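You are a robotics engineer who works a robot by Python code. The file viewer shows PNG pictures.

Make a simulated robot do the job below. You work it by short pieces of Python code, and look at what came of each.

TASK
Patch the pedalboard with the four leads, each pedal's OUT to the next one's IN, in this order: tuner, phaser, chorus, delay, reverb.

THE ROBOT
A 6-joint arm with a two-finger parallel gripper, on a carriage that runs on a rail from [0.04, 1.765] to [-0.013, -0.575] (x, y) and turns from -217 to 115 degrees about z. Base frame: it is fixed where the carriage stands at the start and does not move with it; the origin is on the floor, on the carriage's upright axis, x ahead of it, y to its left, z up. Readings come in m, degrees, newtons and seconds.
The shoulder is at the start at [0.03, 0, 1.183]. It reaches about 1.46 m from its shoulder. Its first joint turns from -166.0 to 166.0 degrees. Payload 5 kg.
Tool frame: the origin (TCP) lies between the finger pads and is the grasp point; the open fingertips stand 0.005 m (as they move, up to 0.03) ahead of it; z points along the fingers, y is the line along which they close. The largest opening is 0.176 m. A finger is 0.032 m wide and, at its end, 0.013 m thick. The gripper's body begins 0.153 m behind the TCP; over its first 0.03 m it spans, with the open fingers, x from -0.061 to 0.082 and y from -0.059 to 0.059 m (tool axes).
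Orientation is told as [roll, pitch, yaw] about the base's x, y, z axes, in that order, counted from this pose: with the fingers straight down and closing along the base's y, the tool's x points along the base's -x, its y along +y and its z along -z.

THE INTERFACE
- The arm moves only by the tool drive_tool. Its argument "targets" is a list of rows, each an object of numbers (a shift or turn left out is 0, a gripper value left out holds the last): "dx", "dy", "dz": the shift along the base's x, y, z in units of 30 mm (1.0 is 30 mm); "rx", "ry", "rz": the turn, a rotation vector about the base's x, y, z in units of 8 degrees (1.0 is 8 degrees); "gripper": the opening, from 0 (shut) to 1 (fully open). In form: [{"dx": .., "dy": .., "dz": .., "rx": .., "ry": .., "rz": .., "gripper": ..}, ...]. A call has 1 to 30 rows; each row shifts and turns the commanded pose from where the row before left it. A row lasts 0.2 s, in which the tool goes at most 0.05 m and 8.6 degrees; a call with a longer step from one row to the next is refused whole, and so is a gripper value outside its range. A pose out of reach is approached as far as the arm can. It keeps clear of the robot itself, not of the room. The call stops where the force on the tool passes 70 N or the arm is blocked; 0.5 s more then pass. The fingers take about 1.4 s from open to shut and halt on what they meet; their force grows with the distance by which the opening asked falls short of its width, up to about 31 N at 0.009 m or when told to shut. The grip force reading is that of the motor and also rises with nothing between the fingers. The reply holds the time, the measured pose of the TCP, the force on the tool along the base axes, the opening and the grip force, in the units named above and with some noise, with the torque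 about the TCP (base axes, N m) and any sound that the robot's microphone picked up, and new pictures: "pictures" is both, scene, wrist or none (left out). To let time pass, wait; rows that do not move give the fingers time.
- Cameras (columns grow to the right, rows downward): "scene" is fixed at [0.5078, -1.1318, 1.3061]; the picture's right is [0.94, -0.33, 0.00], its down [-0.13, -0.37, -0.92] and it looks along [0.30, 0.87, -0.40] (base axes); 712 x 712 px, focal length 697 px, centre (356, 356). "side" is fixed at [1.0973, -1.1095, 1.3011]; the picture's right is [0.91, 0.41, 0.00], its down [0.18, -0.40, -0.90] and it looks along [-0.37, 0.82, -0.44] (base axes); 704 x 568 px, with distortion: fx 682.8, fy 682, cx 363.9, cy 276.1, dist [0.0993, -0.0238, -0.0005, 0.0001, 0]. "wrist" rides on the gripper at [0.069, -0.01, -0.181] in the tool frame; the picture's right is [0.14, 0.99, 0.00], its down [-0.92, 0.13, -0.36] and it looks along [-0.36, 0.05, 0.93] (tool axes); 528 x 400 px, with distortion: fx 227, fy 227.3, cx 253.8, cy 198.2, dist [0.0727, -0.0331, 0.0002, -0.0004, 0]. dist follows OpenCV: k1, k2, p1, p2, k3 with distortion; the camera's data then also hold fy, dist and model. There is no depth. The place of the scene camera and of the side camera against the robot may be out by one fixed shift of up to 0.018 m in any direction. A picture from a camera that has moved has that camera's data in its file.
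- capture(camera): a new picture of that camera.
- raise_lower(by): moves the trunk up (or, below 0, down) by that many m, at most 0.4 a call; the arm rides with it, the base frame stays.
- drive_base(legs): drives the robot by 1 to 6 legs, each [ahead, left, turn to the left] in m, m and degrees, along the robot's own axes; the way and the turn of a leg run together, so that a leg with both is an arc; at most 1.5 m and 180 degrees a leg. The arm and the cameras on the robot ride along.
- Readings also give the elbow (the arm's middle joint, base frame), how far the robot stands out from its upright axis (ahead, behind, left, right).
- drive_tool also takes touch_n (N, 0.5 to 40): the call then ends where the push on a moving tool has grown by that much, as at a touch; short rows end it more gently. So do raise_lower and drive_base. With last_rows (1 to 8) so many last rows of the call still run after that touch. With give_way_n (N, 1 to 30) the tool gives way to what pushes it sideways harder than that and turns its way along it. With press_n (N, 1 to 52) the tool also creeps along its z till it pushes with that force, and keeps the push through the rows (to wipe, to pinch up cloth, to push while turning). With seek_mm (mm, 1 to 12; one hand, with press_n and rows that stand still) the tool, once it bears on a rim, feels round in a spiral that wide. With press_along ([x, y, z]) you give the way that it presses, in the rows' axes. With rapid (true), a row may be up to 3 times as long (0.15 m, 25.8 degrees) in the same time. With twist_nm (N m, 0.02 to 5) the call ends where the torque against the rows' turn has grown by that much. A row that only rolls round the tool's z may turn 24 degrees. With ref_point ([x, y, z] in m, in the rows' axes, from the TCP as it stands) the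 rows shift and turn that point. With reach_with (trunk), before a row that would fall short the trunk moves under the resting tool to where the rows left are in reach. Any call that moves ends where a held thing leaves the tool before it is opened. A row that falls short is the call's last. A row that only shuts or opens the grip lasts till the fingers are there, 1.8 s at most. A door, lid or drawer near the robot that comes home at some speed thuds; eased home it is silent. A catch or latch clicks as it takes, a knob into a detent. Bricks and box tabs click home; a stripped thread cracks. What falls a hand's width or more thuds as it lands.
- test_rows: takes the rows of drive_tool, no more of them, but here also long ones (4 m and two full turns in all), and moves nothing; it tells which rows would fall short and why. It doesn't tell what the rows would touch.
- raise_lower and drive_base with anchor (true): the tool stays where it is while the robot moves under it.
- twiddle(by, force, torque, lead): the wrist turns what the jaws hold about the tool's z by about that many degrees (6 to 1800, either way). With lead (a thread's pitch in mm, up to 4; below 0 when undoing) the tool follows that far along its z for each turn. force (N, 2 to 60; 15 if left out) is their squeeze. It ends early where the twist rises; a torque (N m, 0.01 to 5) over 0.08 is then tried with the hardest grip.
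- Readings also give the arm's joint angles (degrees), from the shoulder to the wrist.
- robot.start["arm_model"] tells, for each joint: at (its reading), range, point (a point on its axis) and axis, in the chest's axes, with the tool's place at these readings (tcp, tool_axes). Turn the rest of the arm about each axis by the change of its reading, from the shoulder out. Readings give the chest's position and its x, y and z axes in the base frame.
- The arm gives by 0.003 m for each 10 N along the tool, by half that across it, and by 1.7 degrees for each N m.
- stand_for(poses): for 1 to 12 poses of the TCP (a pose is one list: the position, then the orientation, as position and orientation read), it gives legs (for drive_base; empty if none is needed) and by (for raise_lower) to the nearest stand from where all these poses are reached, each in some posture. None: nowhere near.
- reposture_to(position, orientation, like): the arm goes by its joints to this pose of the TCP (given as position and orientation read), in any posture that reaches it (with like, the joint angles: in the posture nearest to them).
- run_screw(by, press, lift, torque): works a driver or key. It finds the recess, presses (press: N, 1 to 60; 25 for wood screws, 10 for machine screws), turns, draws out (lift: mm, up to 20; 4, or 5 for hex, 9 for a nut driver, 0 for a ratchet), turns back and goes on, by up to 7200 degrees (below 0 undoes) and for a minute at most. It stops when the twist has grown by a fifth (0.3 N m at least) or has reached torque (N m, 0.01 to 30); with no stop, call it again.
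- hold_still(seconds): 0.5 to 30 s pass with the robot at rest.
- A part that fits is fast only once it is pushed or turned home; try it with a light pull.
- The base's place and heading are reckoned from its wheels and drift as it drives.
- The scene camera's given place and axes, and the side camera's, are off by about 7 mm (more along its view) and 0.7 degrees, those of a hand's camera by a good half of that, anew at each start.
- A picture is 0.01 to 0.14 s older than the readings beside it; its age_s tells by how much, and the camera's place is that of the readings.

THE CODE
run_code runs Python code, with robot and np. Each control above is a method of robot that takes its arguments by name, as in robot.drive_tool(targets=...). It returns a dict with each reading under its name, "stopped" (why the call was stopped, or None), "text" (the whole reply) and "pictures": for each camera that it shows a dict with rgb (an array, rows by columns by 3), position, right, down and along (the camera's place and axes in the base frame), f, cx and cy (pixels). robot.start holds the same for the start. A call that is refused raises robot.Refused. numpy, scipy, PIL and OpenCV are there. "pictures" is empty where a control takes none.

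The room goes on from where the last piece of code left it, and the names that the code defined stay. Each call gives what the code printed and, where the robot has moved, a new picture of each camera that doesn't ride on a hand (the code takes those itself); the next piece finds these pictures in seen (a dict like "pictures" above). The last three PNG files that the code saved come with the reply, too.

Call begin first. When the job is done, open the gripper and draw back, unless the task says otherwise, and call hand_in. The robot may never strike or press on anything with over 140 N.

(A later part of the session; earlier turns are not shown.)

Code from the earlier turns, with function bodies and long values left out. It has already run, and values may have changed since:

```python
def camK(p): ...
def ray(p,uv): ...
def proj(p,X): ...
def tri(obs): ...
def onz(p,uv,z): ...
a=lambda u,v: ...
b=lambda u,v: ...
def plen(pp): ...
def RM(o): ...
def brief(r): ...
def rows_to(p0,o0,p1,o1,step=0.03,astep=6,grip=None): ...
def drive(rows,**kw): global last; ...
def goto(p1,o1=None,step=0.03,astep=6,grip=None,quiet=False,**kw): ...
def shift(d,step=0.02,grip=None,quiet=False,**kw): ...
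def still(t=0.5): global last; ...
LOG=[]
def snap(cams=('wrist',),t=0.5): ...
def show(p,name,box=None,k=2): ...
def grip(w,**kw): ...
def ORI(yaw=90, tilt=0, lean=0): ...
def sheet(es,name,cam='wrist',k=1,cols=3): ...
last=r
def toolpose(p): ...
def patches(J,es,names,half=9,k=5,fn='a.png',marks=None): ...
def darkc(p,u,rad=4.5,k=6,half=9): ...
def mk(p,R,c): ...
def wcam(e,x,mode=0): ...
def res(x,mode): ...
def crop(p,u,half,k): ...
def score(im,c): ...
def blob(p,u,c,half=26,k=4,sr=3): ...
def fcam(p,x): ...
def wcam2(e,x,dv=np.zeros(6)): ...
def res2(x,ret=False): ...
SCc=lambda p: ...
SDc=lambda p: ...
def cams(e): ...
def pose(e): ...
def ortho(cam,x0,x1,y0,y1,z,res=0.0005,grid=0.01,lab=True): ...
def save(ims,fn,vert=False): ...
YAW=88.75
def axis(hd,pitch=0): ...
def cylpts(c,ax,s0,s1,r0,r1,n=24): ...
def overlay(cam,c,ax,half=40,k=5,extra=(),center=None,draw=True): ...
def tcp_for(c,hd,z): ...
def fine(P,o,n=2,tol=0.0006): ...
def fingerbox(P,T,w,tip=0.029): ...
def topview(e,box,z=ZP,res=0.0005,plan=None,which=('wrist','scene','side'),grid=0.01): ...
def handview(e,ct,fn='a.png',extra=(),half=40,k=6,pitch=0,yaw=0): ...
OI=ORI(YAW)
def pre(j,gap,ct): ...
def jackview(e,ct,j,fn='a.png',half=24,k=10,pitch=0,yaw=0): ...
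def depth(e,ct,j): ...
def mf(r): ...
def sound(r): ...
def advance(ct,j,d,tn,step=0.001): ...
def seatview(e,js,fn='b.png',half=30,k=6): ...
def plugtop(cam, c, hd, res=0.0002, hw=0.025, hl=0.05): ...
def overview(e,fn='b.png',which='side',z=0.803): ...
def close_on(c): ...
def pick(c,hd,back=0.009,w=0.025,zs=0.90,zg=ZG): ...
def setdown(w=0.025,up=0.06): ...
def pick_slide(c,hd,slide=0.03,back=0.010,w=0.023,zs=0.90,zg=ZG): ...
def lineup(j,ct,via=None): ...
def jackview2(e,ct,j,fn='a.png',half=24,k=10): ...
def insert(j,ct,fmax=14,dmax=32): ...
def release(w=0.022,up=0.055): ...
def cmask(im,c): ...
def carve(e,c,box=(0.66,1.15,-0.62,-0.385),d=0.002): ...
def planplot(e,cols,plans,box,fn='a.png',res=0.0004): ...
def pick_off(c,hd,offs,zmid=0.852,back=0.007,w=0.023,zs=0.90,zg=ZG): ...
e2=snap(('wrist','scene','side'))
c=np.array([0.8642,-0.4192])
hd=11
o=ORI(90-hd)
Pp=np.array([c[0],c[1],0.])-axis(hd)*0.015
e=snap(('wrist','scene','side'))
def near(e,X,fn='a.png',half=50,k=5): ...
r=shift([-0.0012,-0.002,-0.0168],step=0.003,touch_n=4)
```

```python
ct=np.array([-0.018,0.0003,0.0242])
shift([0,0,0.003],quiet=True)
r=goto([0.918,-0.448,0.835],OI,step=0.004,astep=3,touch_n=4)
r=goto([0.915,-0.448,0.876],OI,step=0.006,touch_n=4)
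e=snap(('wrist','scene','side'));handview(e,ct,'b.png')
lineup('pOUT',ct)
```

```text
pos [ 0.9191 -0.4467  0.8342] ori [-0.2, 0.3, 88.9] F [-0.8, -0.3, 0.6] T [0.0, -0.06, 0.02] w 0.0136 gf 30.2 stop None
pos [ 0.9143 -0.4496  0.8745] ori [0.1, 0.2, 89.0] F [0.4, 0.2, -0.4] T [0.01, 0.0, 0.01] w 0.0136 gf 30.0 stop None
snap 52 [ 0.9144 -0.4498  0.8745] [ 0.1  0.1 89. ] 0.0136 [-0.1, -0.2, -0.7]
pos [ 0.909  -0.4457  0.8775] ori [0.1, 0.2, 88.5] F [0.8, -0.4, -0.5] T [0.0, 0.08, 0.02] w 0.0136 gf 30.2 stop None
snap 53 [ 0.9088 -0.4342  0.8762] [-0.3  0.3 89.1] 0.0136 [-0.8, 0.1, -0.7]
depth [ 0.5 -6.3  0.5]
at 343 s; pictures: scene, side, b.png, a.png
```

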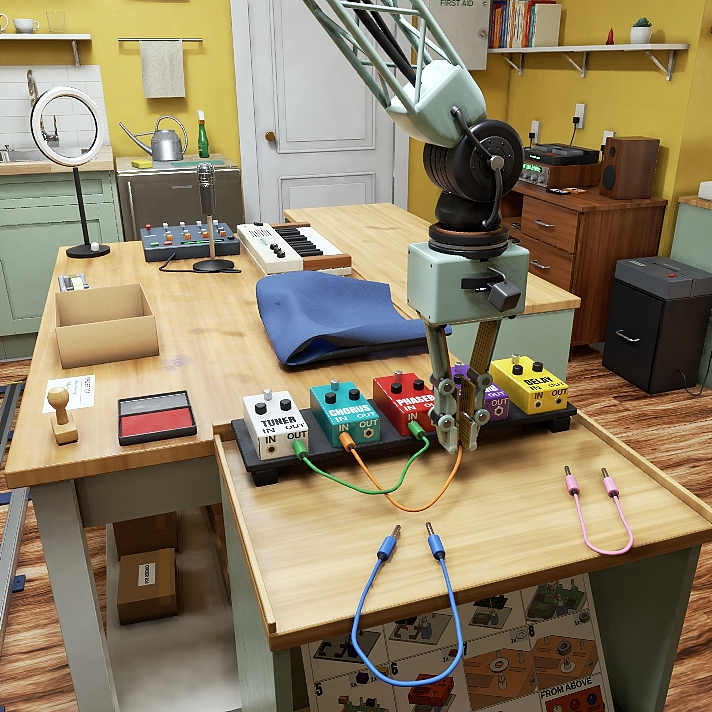

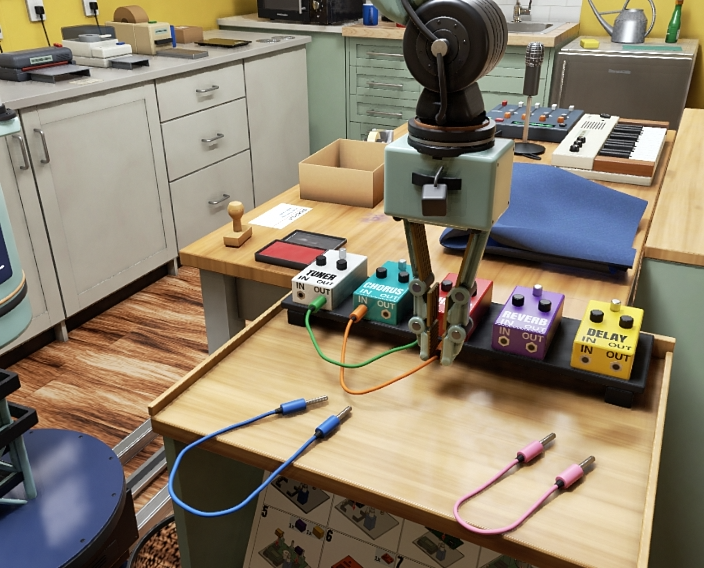

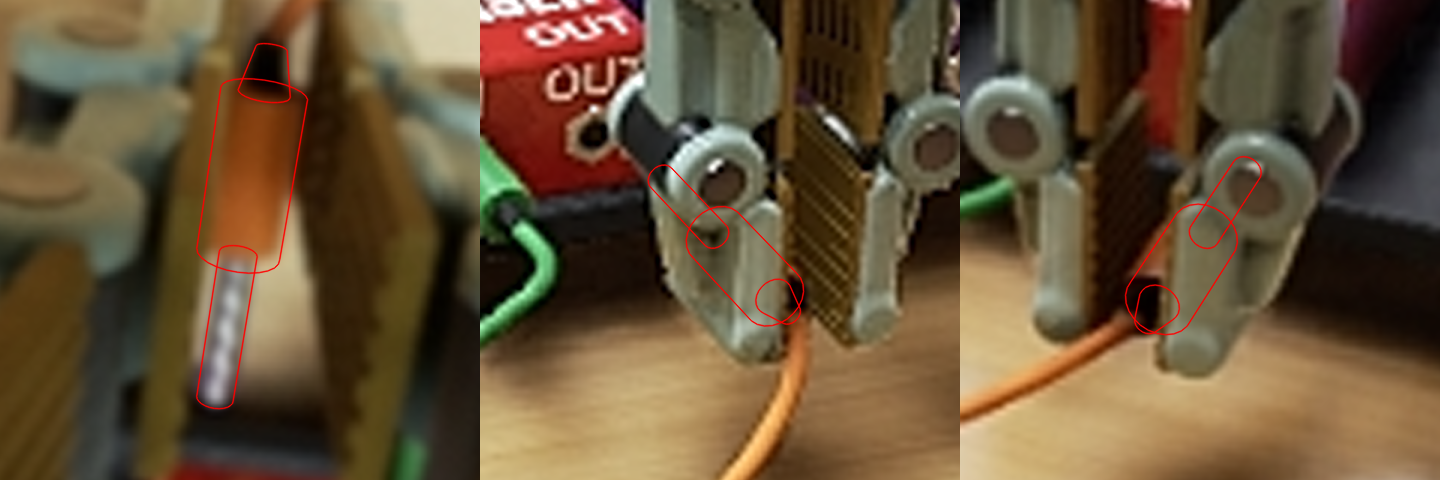

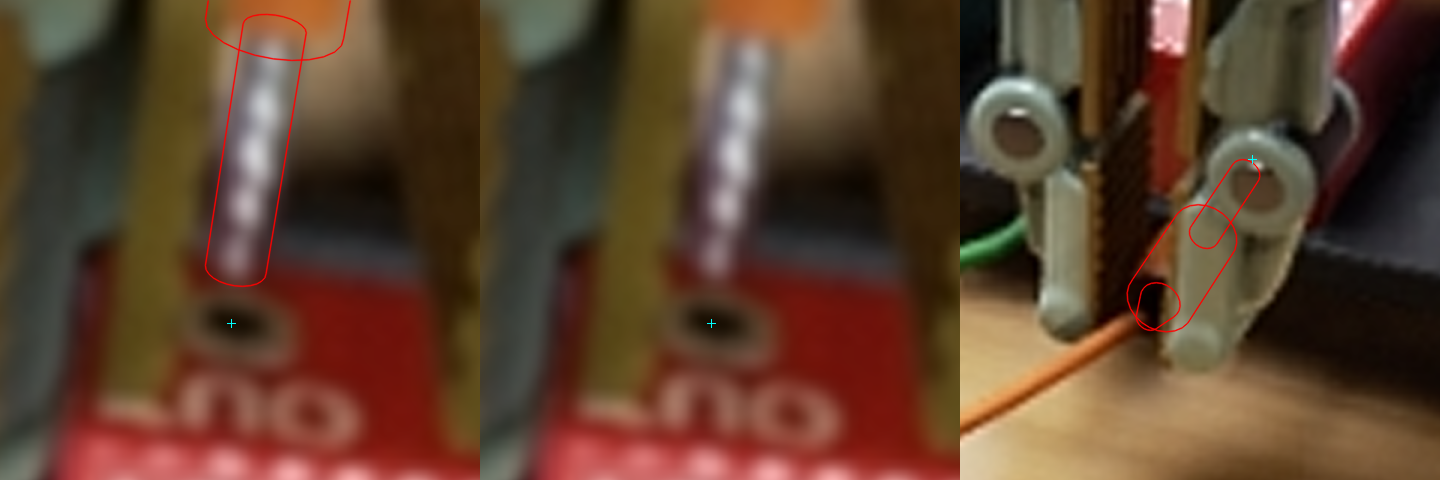

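```python
ok,dd=insert('pOUT',ct);print(ok,dd)
if ok:
    release(w=0.019)
    goto([0.88,-0.50,0.94],ORI(YAW),grip=0.9,quiet=True)
    e=snap(('wrist','scene','side'));seatview(e,['cIN','pOUT'])
    planplot(e,'go',[],(0.70,1.15,-0.64,-0.35),res=0.0005)
```

```text
depth [ 1.  -0.6  1. ] Fend [-0.3, 0.5, -0.4] F [-0.08  0.22 -0.42] T [0.0, 0.02, 0.01] w 0.0136  [] []
depth [1.  2.2 1.7] Fend [-0.9, -0.7, 0.5] F [-0.78 -0.56 -0.61] T [-0.02, 0.0, 0.02] w 0.0136  [] []
depth [-0.7  7.2 -0.2] Fend [-2.3, -1.2, -1.6] F [-1.94 -0.94 -2.25] T [-0.13, 0.06, 0.11] w 0.0136  [] []
depth [-0.3 11.1  0.1] Fend [-0.3, 0.0, -1.2] F [-0.7  -0.91 -0.24] T [-0.01, 0.03, 0.01] w 0.0136  [] []
depth [ 0.2 14.8 -0.4] Fend [-0.7, -4.6, 0.5] F [-1.07 -2.91  0.12] T [-0.06, 0.03, 0.05] w 0.0136  [] []
depth [ 0.5 17.6 -0.1] Fend [0.2, -3.0, 0.1] F [-0.08 -2.73 -0.03] T [-0.05, 0.06, -0.02] w 0.0136  [] []
depth [-0.7 19.7  0. ] Fend [-0.5, -7.6, -0.5] F [-0.58 -7.75  0.28] T [-0.17, -0.02, -0.06] w 0.0136  [] []
depth [-0.5 23.6 -0.2] Fend [-2.0, -13.6, 0.8] F [-1.5  -9.88  0.11] T [-0.22, 0.04, 0.02] w 0.0136  [] []
depth [ 0.1 25.  -0.1] Fend [-1.1, -9.0, 0.2] F [-1.08 -9.72 -0.14] T [-0.21, 0.05, -0.02] w 0.0136  [] []
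depth [-0.6 27.8 -0.8] Fend [-0.1, -8.9, -0.8] F [ 0.18 -8.74  0.08] T [-0.17, 0.04, -0.01] w 0.0136  [] []
depth [-0.4 29.7 -1. ] Fend [-0.4, -8.3, 0.8] F [-0.3  -8.89  0.17] T [-0.2, -0.01, -0.01] w 0.0136  ['heard: snap'] []
depth [-0.4 29.8 -1. ] Fend [-1.4, -8.9, 0.4] F [-0.6  -8.71  0.24] T [-0.16, -0.01, 0.0] w 0.0136  [] []
depth [-0.4 30.7  0.1] Fend [-1.3, -11.3, 0.9] F [ -0.61 -11.33   0.31] T [-0.19, 0.02, -0.03] w 0.0136  [] []
depth [-0.3 30.6  0.3] Fend [0.4, -14.7, -0.4] F [  1.1  -14.21   0.18] T [-0.26, 0.0, -0.06] w 0.0136  [] []
True [-0.3 30.6  0.3]
relaxed [ 0.41 -9.33 -0.37]
pos [ 0.9081 -0.3974  0.8763] ori [-0.2, 0.4, 88.7] F [0.5, -0.2, 0.1] T [-0.01, 0.01, 0.03] w 0.0184 gf 0.1 stop None
pos [ 0.9078 -0.3942  0.9321] ori [-0.2, 0.4, 88.7] F [0.3, 0.4, 0.0] T [0.0, 0.0, 0.02] w 0.0184 gf 0.0 stop None
snap 54 [ 0.8785 -0.5001  0.9397] [ 0.1 -0.3 88.8] 0.159 [-0.8, -0.1, -0.8]
at 379 s; pictures: scene, side, b.png, a.png
```

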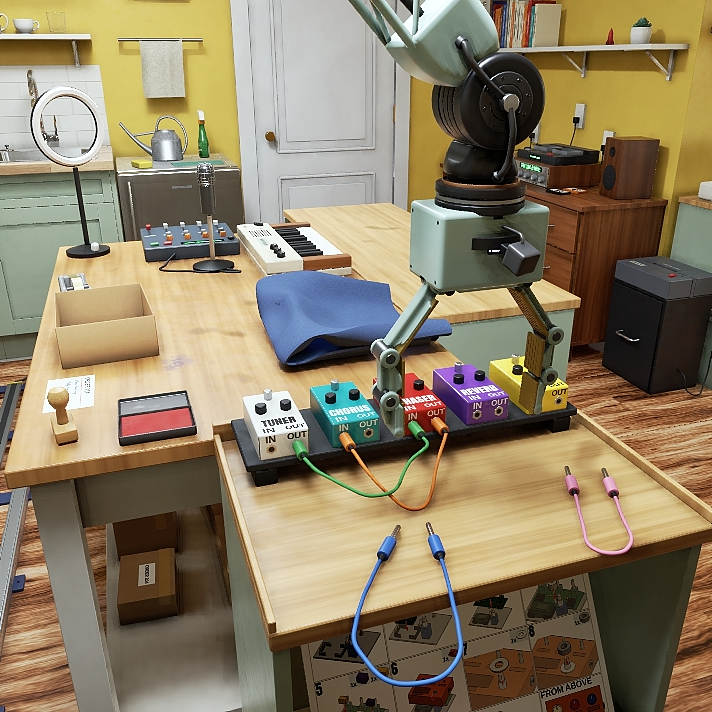

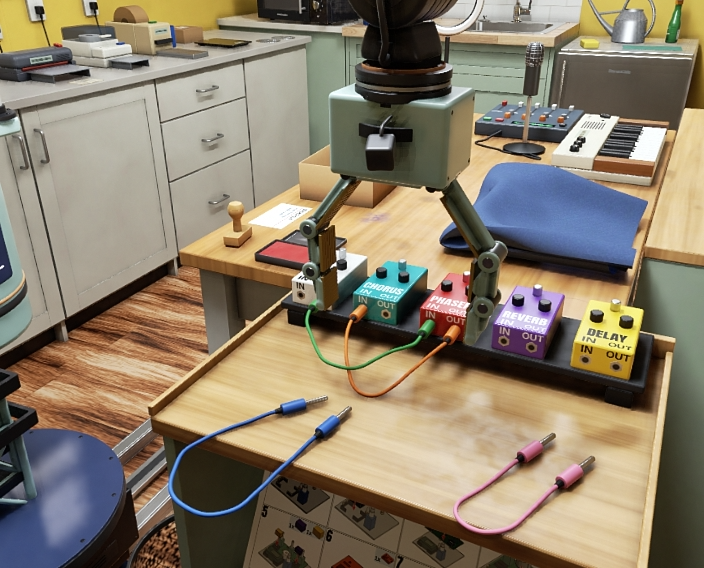

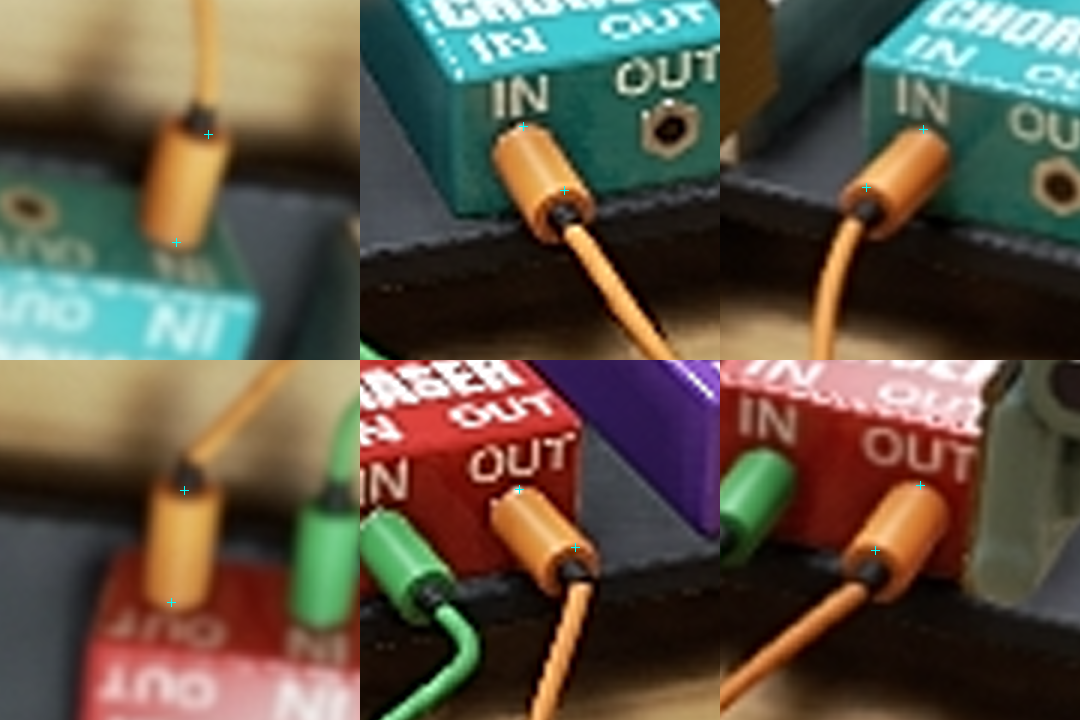

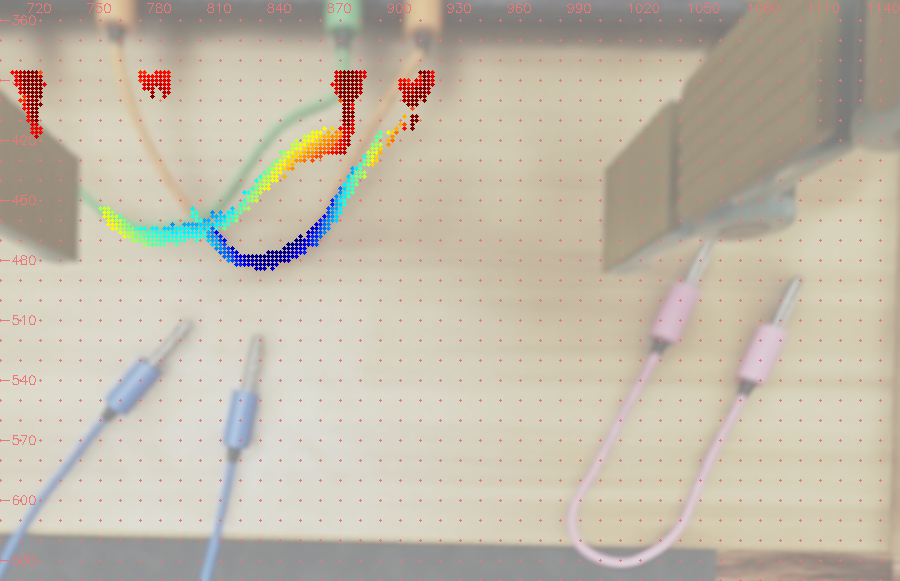

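```python
c=np.array([0.8222,-0.5590]);hd=10
save([plugtop(cams(e)[n],c,hd) for n in ('wrist','side','scene')],'b.png')
ct=pick(c,hd,back=0.010)
if ct is not None: handview(LOG[-1],ct)
```

```text
pos [ 0.8199 -0.5693  0.8308] ori [-0.2, 0.0, 80.2] F [0.3, 0.1, -0.7] T [-0.02, -0.01, 0.01] w 0.0138 gf 30.4 stop None
snap 55 [ 0.8199 -0.5693  0.8308] [-0.2  0.  80.2] 0.0138 [0.6, -0.3, 1.1]
ct [-0.0103  0.0003  0.0246]
at 389 s; pictures: scene, side, b.png, a.png
```

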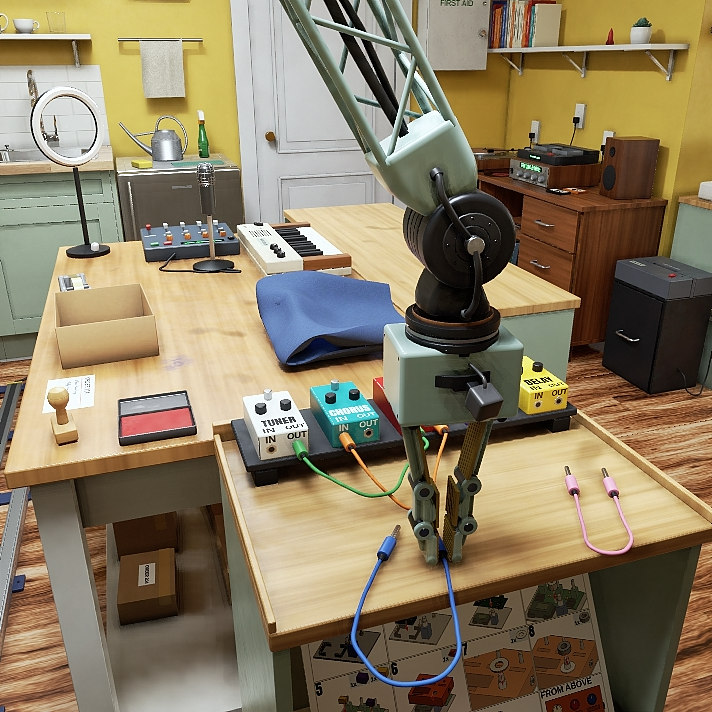

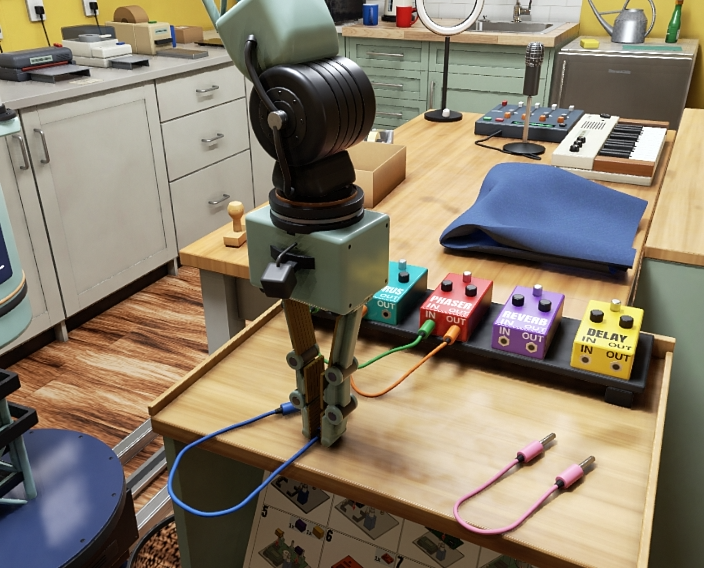

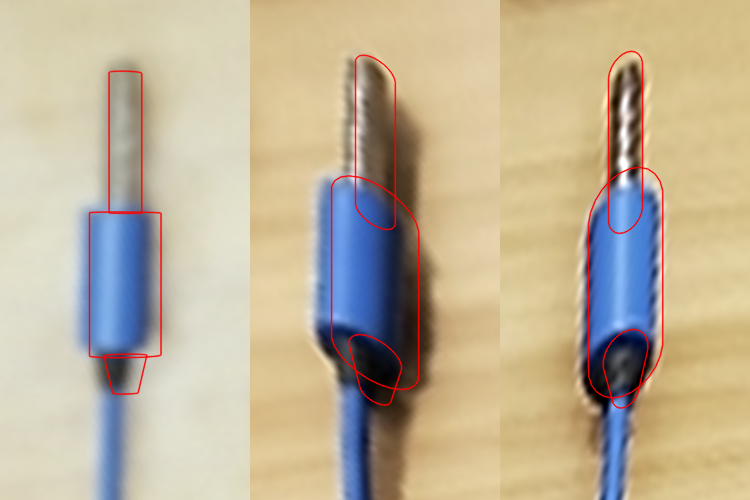

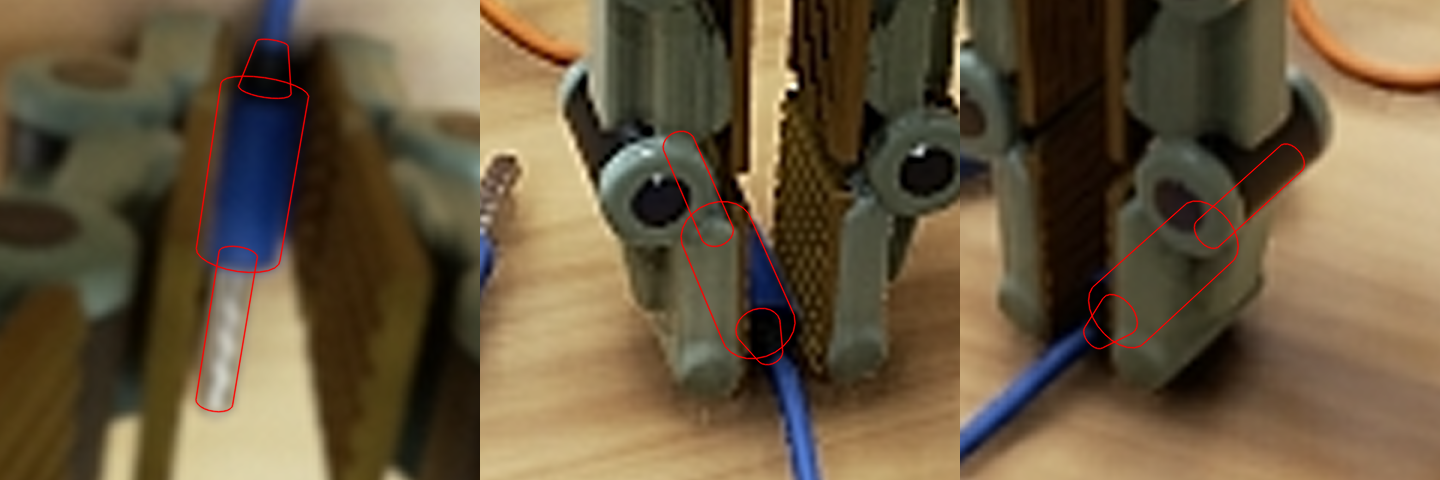

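```python
ct=np.array([-0.0118,0.0003,0.0238])
shift([0,0,0.005],quiet=True)
goto([0.93,-0.53,0.84],ORI(90-35),step=0.006,astep=3)
goto([1.0,-0.475,0.86],ORI(90-45),step=0.006,astep=3)
e=snap(('wrist','scene','side'));overview(e,'b.png','scene')
```

```text
pos [ 0.9304 -0.5291  0.8386] ori [0.5, 0.2, 55.0] F [0.7, -0.2, -0.8] T [-0.01, 0.01, 0.01] w 0.0138 gf 30.7 stop None
pos [ 0.9976 -0.4763  0.8604] ori [-0.3, -0.1, 45.3] F [0.3, 1.0, -0.2] T [-0.01, 0.02, 0.02] w 0.0138 gf 30.6 stop None
snap 56 [ 0.9975 -0.4765  0.8608] [-0.4 -0.2 45.3] 0.0138 [0.7, -0.3, 0.5]
at 398 s; pictures: scene, side, b.png
```

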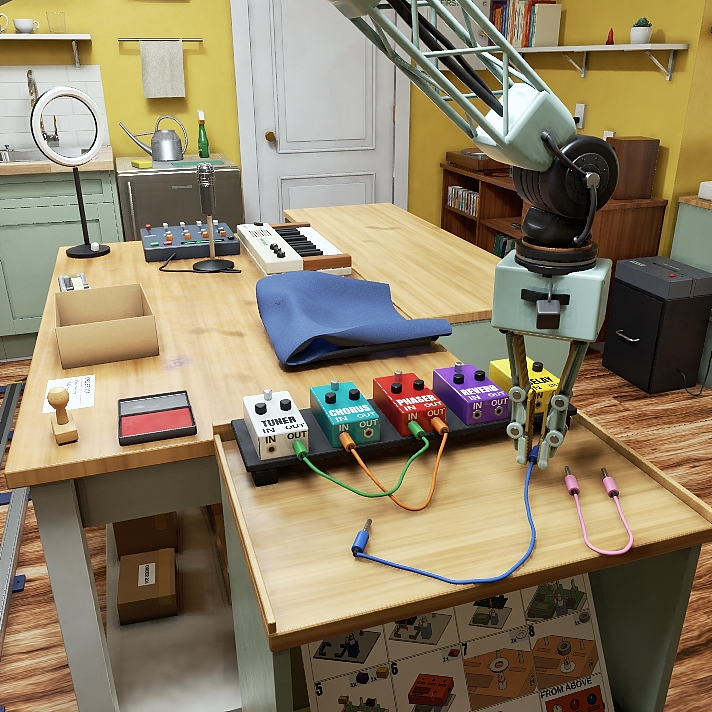

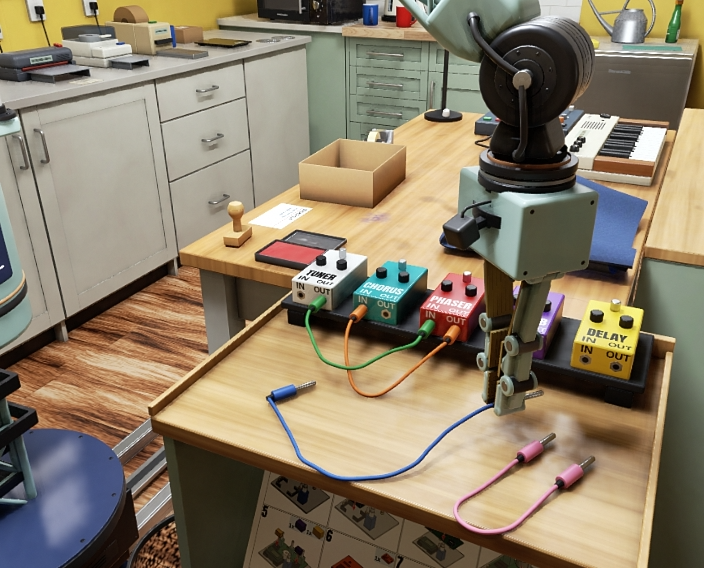

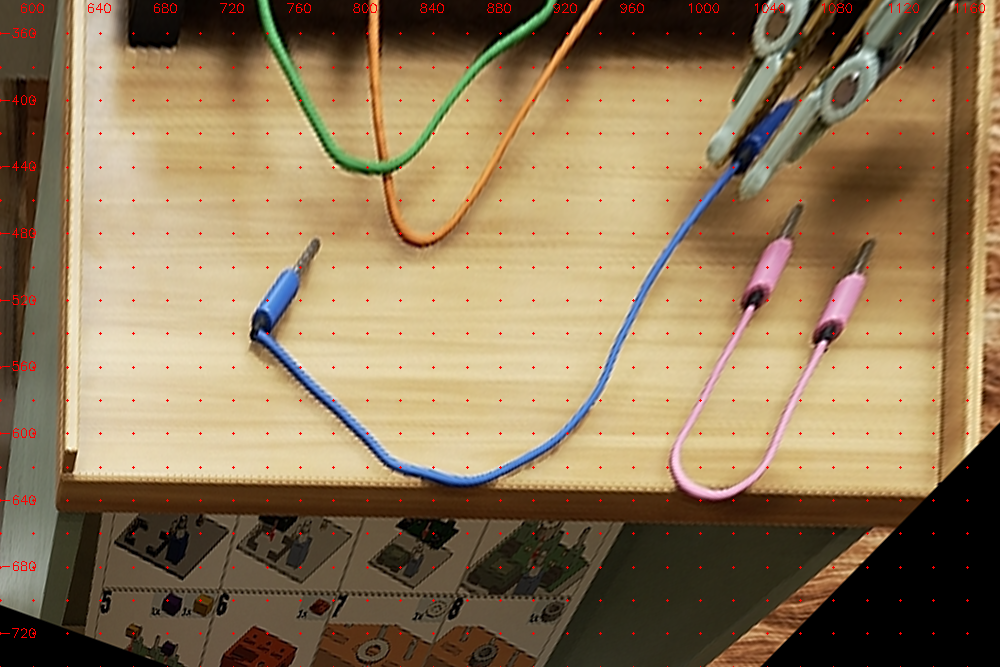

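```python
goto([1.05,-0.455,0.876],ORI(90-15),step=0.006,astep=3)
lineup('dIN',ct)
```

```text
pos [ 1.0497 -0.4559  0.8742] ori [0.5, 0.3, 74.5] F [0.2, -0.3, 0.0] T [0.02, 0.05, -0.01] w 0.0138 gf 30.3 stop None
pos [ 1.0677 -0.4451  0.8778] ori [-0.2, 0.0, 88.7] F [-0.1, -0.6, -0.1] T [-0.01, -0.03, 0.02] w 0.0138 gf 30.6 stop None
snap 57 [ 1.0688 -0.4305  0.8772] [-0.3 -0.1 88.6] 0.0138 [-0.9, -0.6, -0.2]
depth [ 0.8 -4.6  1.7]
at 407 s; pictures: scene, side, a.png
```

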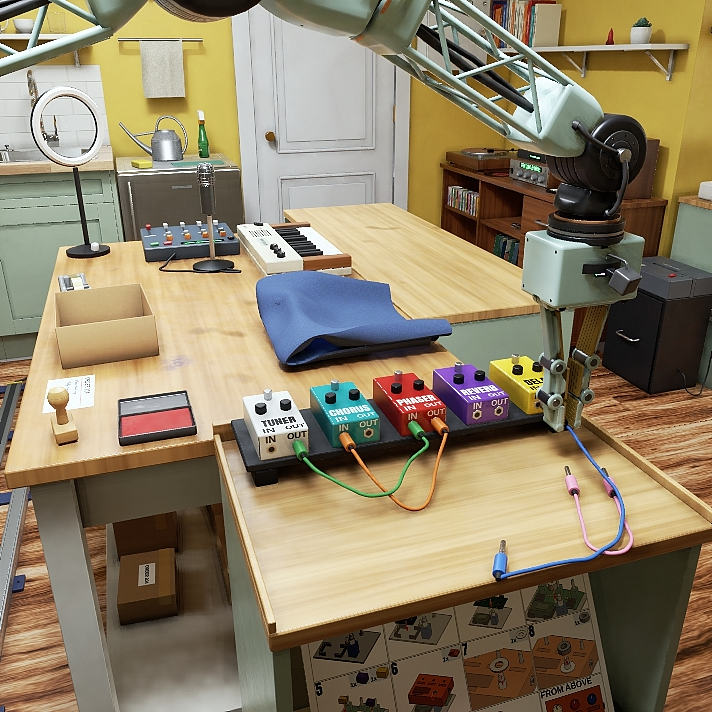

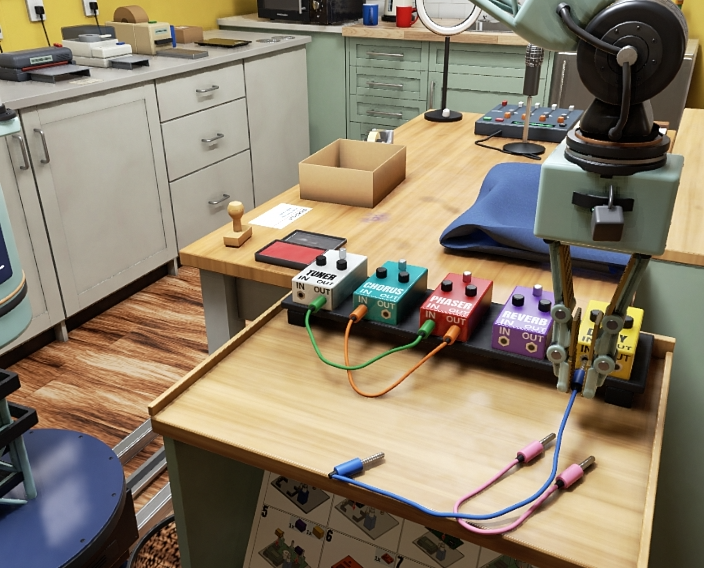

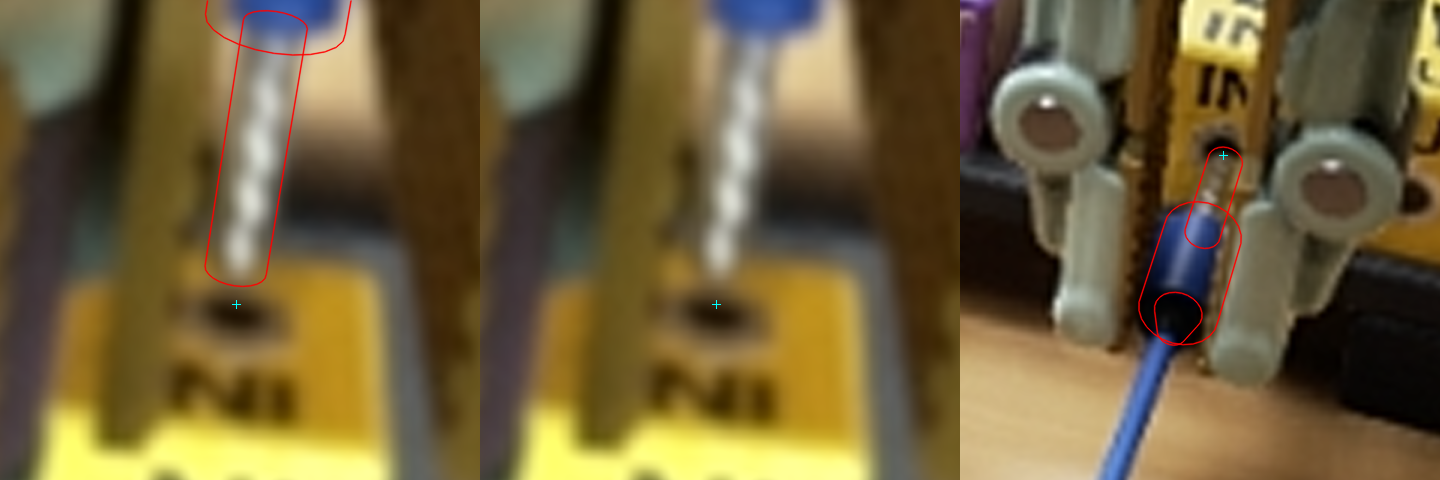

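```python
shift([-0.0003,0,-0.0007],quiet=True)
ok,dd=insert('dIN',ct);print(ok,dd)
if ok:
    release()
    goto([0.95,-0.53,0.94],ORI(YAW),grip=0.9,quiet=True)
    e=snap(('wrist','scene','side'));seatview(e,['dIN'])
    save(topview(e,(0.82,1.14,-0.66,-0.36),res=0.0006),'a.png')
```

```text
depth [ 1.  -0.3  0.1] Fend [0.7, 0.0, -0.3] F [-0.25 -0.24 -0.27] T [0.0, -0.01, -0.01] w 0.0138  [] []
depth [ 0.6  2.8 -0. ] Fend [-1.7, -3.0, -0.3] F [-1.74 -2.62  0.06] T [-0.02, 0.06, 0.07] w 0.0138  [] []
depth [-0.9  6.7 -0.2] Fend [-1.5, 1.3, -1.7] F [-0.49 -0.38  0.18] T [0.01, 0.04, 0.05] w 0.0138  [] []
depth [ 0.  11.  -0.4] Fend [-1.3, -1.2, 0.4] F [-1.38 -1.38 -0.24] T [0.0, 0.04, 0.02] w 0.0138  [] []
depth [ 0.1 15.2 -1. ] Fend [-2.8, -2.4, -0.4] F [-1.99 -2.19  0.01] T [-0.05, 0.05, 0.08] w 0.0138  [] []
depth [-0.8 17.7 -0.8] Fend [0.6, -3.7, -0.1] F [ 0.89 -3.52  0.03] T [-0.07, -0.04, -0.07] w 0.0138  [] []
depth [ 0.3 19.9  0.3] Fend [0.6, -8.0, 0.4] F [ 0.29 -8.54 -0.01] T [-0.18, 0.0, -0.02] w 0.0138  [] []
depth [-0.5 24.5 -0.7] Fend [1.1, -8.5, 0.0] F [ 0.91 -8.53 -0.66] T [-0.18, -0.05, -0.06] w 0.0138  [] []
depth [-0.5 25.9 -0.2] Fend [2.2, -9.7, -0.9] F [ 1.78 -9.07  0.21] T [-0.23, -0.05, -0.08] w 0.0138  [] []
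depth [-0.5 28.9 -0.4] Fend [2.1, -9.5, -0.5] F [ 1.88 -8.85 -0.42] T [-0.23, -0.03, -0.07] w 0.0138  [] []
depth [-0.  29.6 -0.3] Fend [-2.0, -9.7, -0.2] F [-1.73 -8.71  0.  ] T [-0.24, 0.07, 0.06] w 0.0138  ['heard: snap'] []
depth [ 0.  31.1 -0.8] Fend [2.6, -9.7, -1.3] F [ 2.   -9.04 -0.05] T [-0.21, 0.01, -0.07] w 0.0138  [] []
depth [ 0.7 30.6 -1.5] Fend [-2.3, -9.9, -1.5] F [ -1.55 -10.6   -1.88] T [-0.27, 0.02, 0.05] w 0.0138  [] []
depth [-0.  30.9 -1.3] Fend [0.0, -13.4, -0.9] F [ -0.02 -14.05  -0.26] T [-0.27, -0.02, -0.01] w 0.0138  [] []
True [-0.  30.9 -1.3]
relaxed [ -0.93 -10.07   0.18]
pos [ 1.0692 -0.3944  0.8741] ori [-0.3, 0.0, 88.7] F [-0.2, -0.2, 1.1] T [0.01, -0.03, 0.03] w 0.0219 gf 0.0 stop None
pos [ 1.0696 -0.3915  0.9317] ori [-0.4, -0.1, 88.7] F [0.0, -0.3, 0.0] T [-0.01, 0.0, -0.02] w 0.0219 gf 0.0 stop None
snap 58 [ 0.9491 -0.5288  0.9389] [ 0.   0.  88.7] 0.1583 [-0.6, 0.0, 0.6]
at 447 s; pictures: scene, side, b.png, a.png
```

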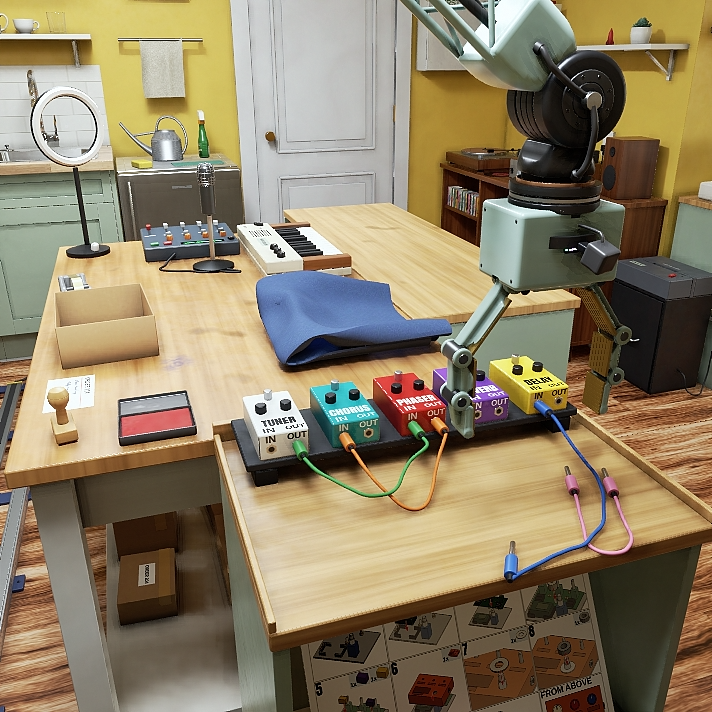

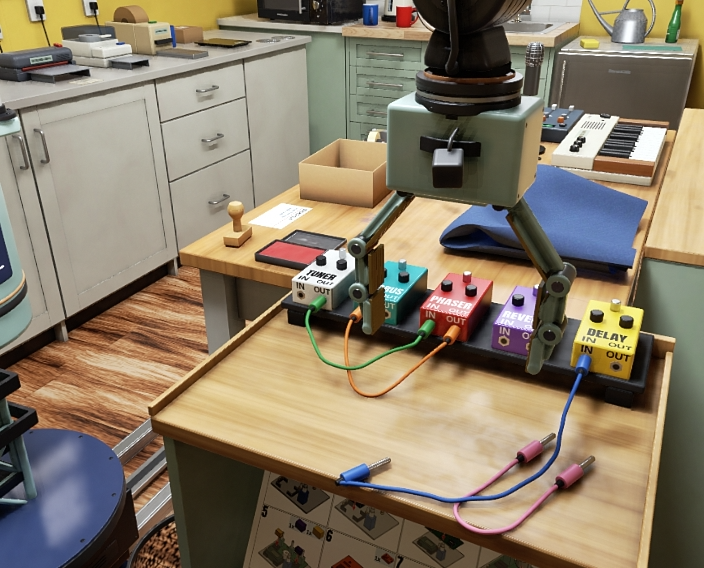

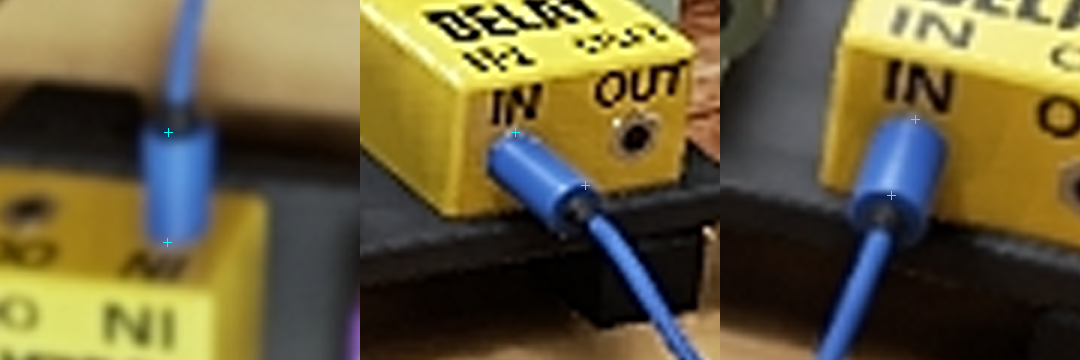

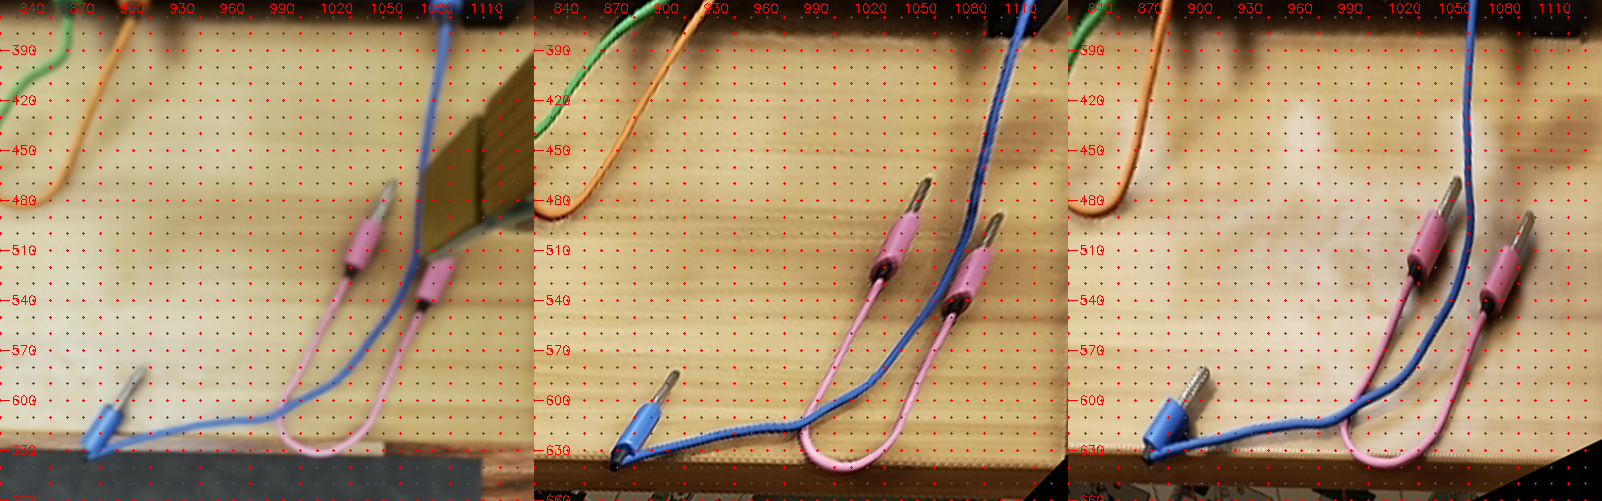

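```python
c=np.array([0.8838,-0.6162]);hd=34
P=np.array([c[0],c[1],0.895])+axis(hd)*0.02
goto(P,ORI(90-hd),grip=0.06/0.176,quiet=True)
e=snap(('wrist','scene','side'))
save([plugtop(cams(E)[n],c,hd,hw=0.035) for E,n in((e,'wrist'),(LOG[58],'wrist'),(LOG[58],'side'),(LOG[58],'scene'))],'b.png')
planplot(e,'',[(P,hd,0.023)],(0.83,0.98,-0.67,-0.55),res=0.0003)
```

```text
snap 59 [ 0.8942 -0.6015  0.895 ] [ 0.4  0.2 56.2] 0.0596 [-0.8, 1.0, -0.4]
at 449 s; pictures: scene, side, b.png, a.png
```

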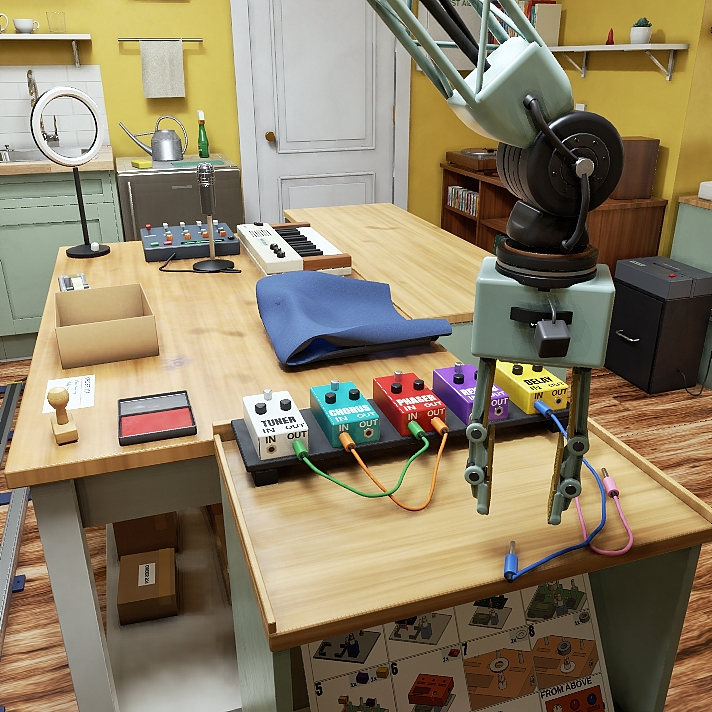

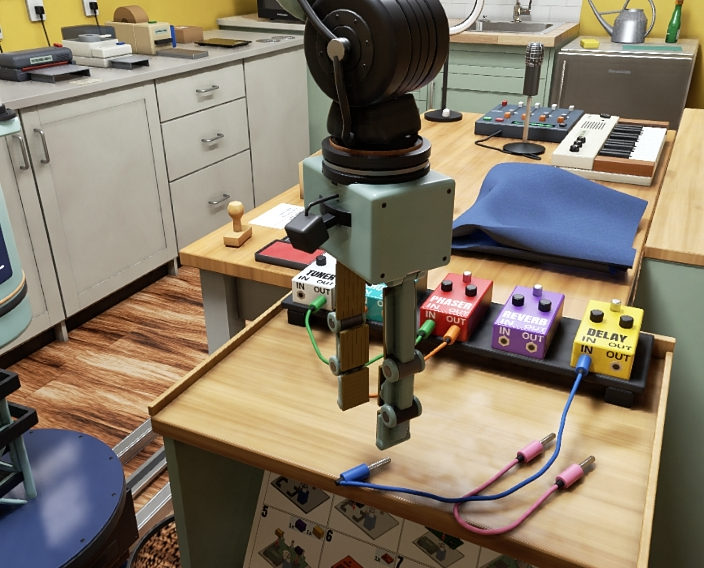

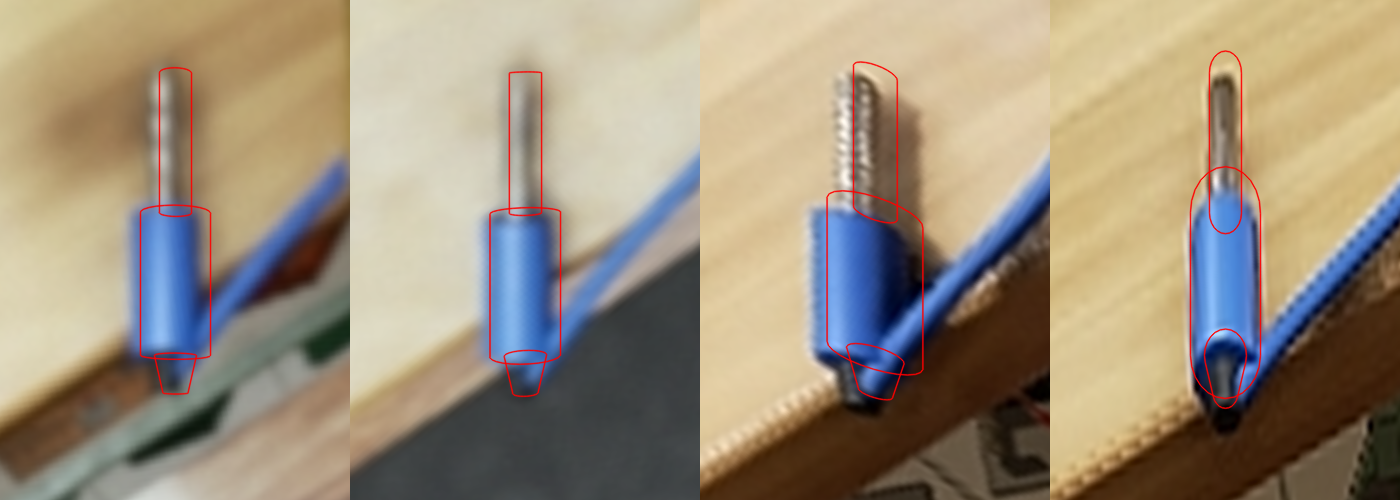

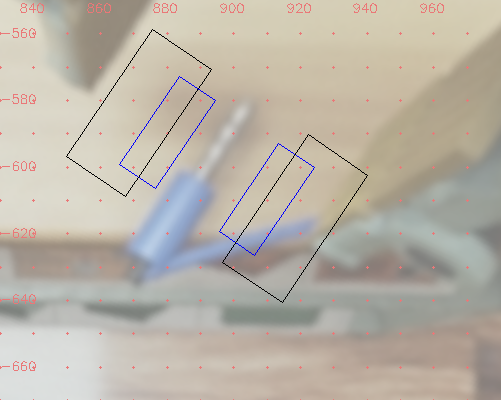

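```python
c=np.array([0.8823,-0.6154]);hd=34
ct=pick(c,hd,back=-0.032,w=0.018,zs=0.88)
if ct is not None: handview(LOG[-1],ct)
```

```text
pos [ 0.9009 -0.5898  0.8304] ori [0.1, 0.1, 56.0] F [-0.2, 0.2, -0.2] T [0.01, 0.02, 0.01] w 0.006 gf 29.0 stop None
snap 60 [ 0.9009 -0.5898  0.8304] [ 0.1  0.1 56. ] 0.006 [0.4, -0.3, 0.4]
ct [0.0316 0.0017 0.024 ]
at 458 s; pictures: scene, side, a.png
```

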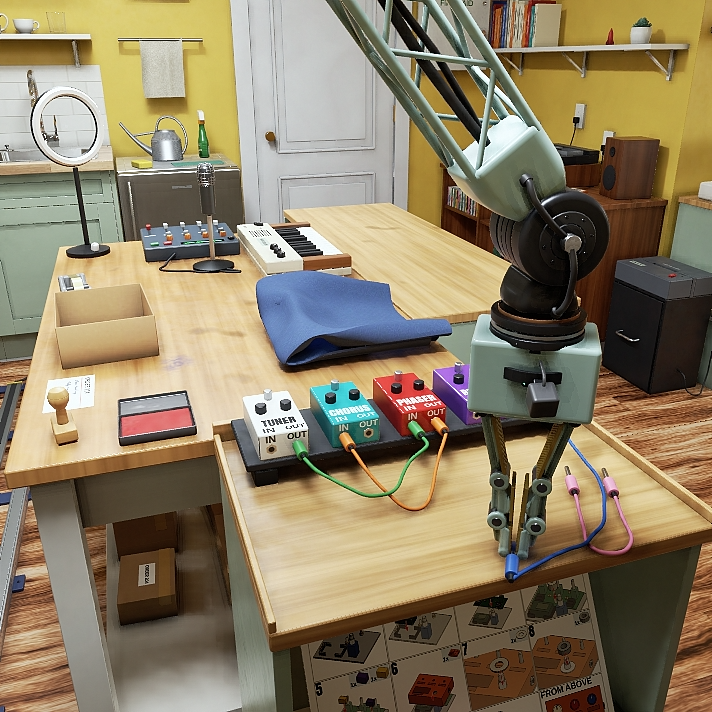

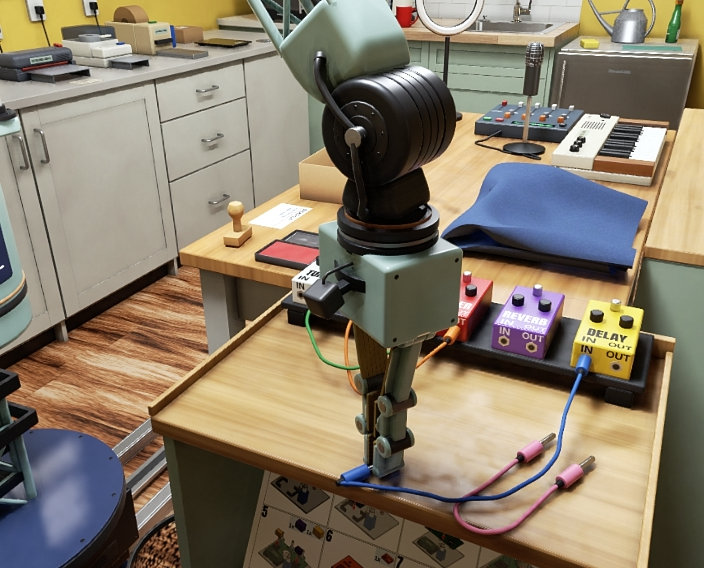

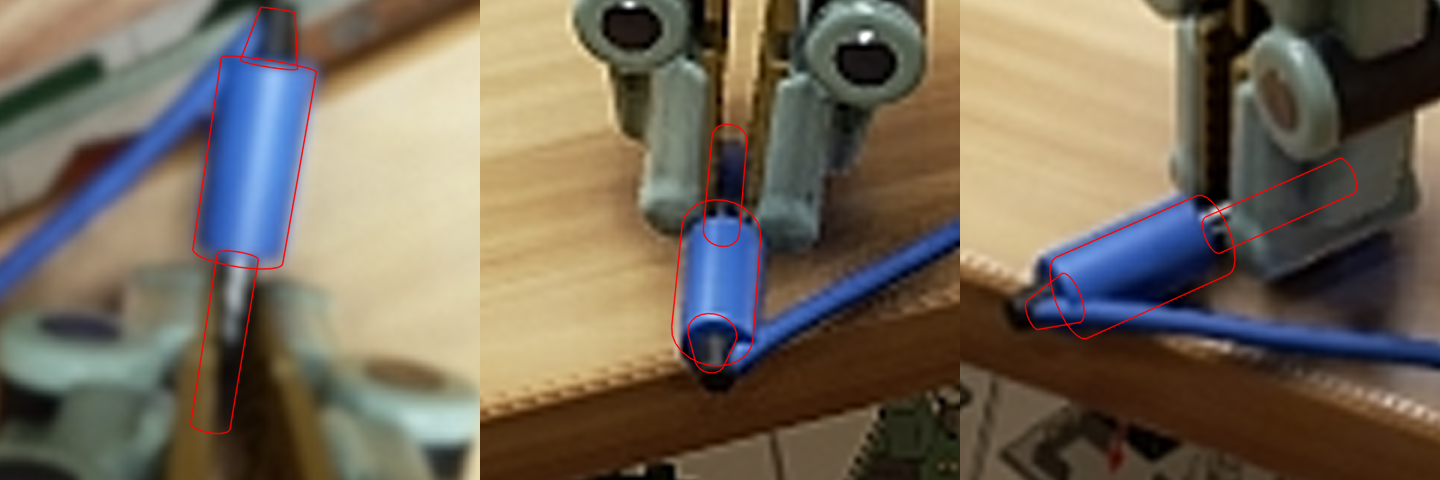

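```python
shift([0,0,0.004],quiet=True)
goto([0.86,-0.555,0.836],ORI(90+10),step=0.005,astep=4)
goto([0.75,-0.54,0.836],ORI(90+60),step=0.006,astep=4)
e=snap(('wrist','scene','side'));overview(e,'b.png','scene')
```

```text
pos [ 0.8607 -0.5563  0.8349] ori [-0.3, 0.2, 99.9] F [0.4, 0.2, 0.2] T [0.04, 0.02, -0.01] w 0.006 gf 28.8 stop None
pos [ 0.751  -0.5384  0.8386] ori [-0.2, 0.1, 149.9] F [0.2, 0.1, 0.5] T [-0.01, -0.05, 0.05] w 0.006 gf 29.3 stop None
snap 61 [ 0.7512 -0.5384  0.8385] [  0.   -0.2 149.8] 0.006 [1.2, -0.2, 0.1]
at 465 s; pictures: scene, side, b.png
```

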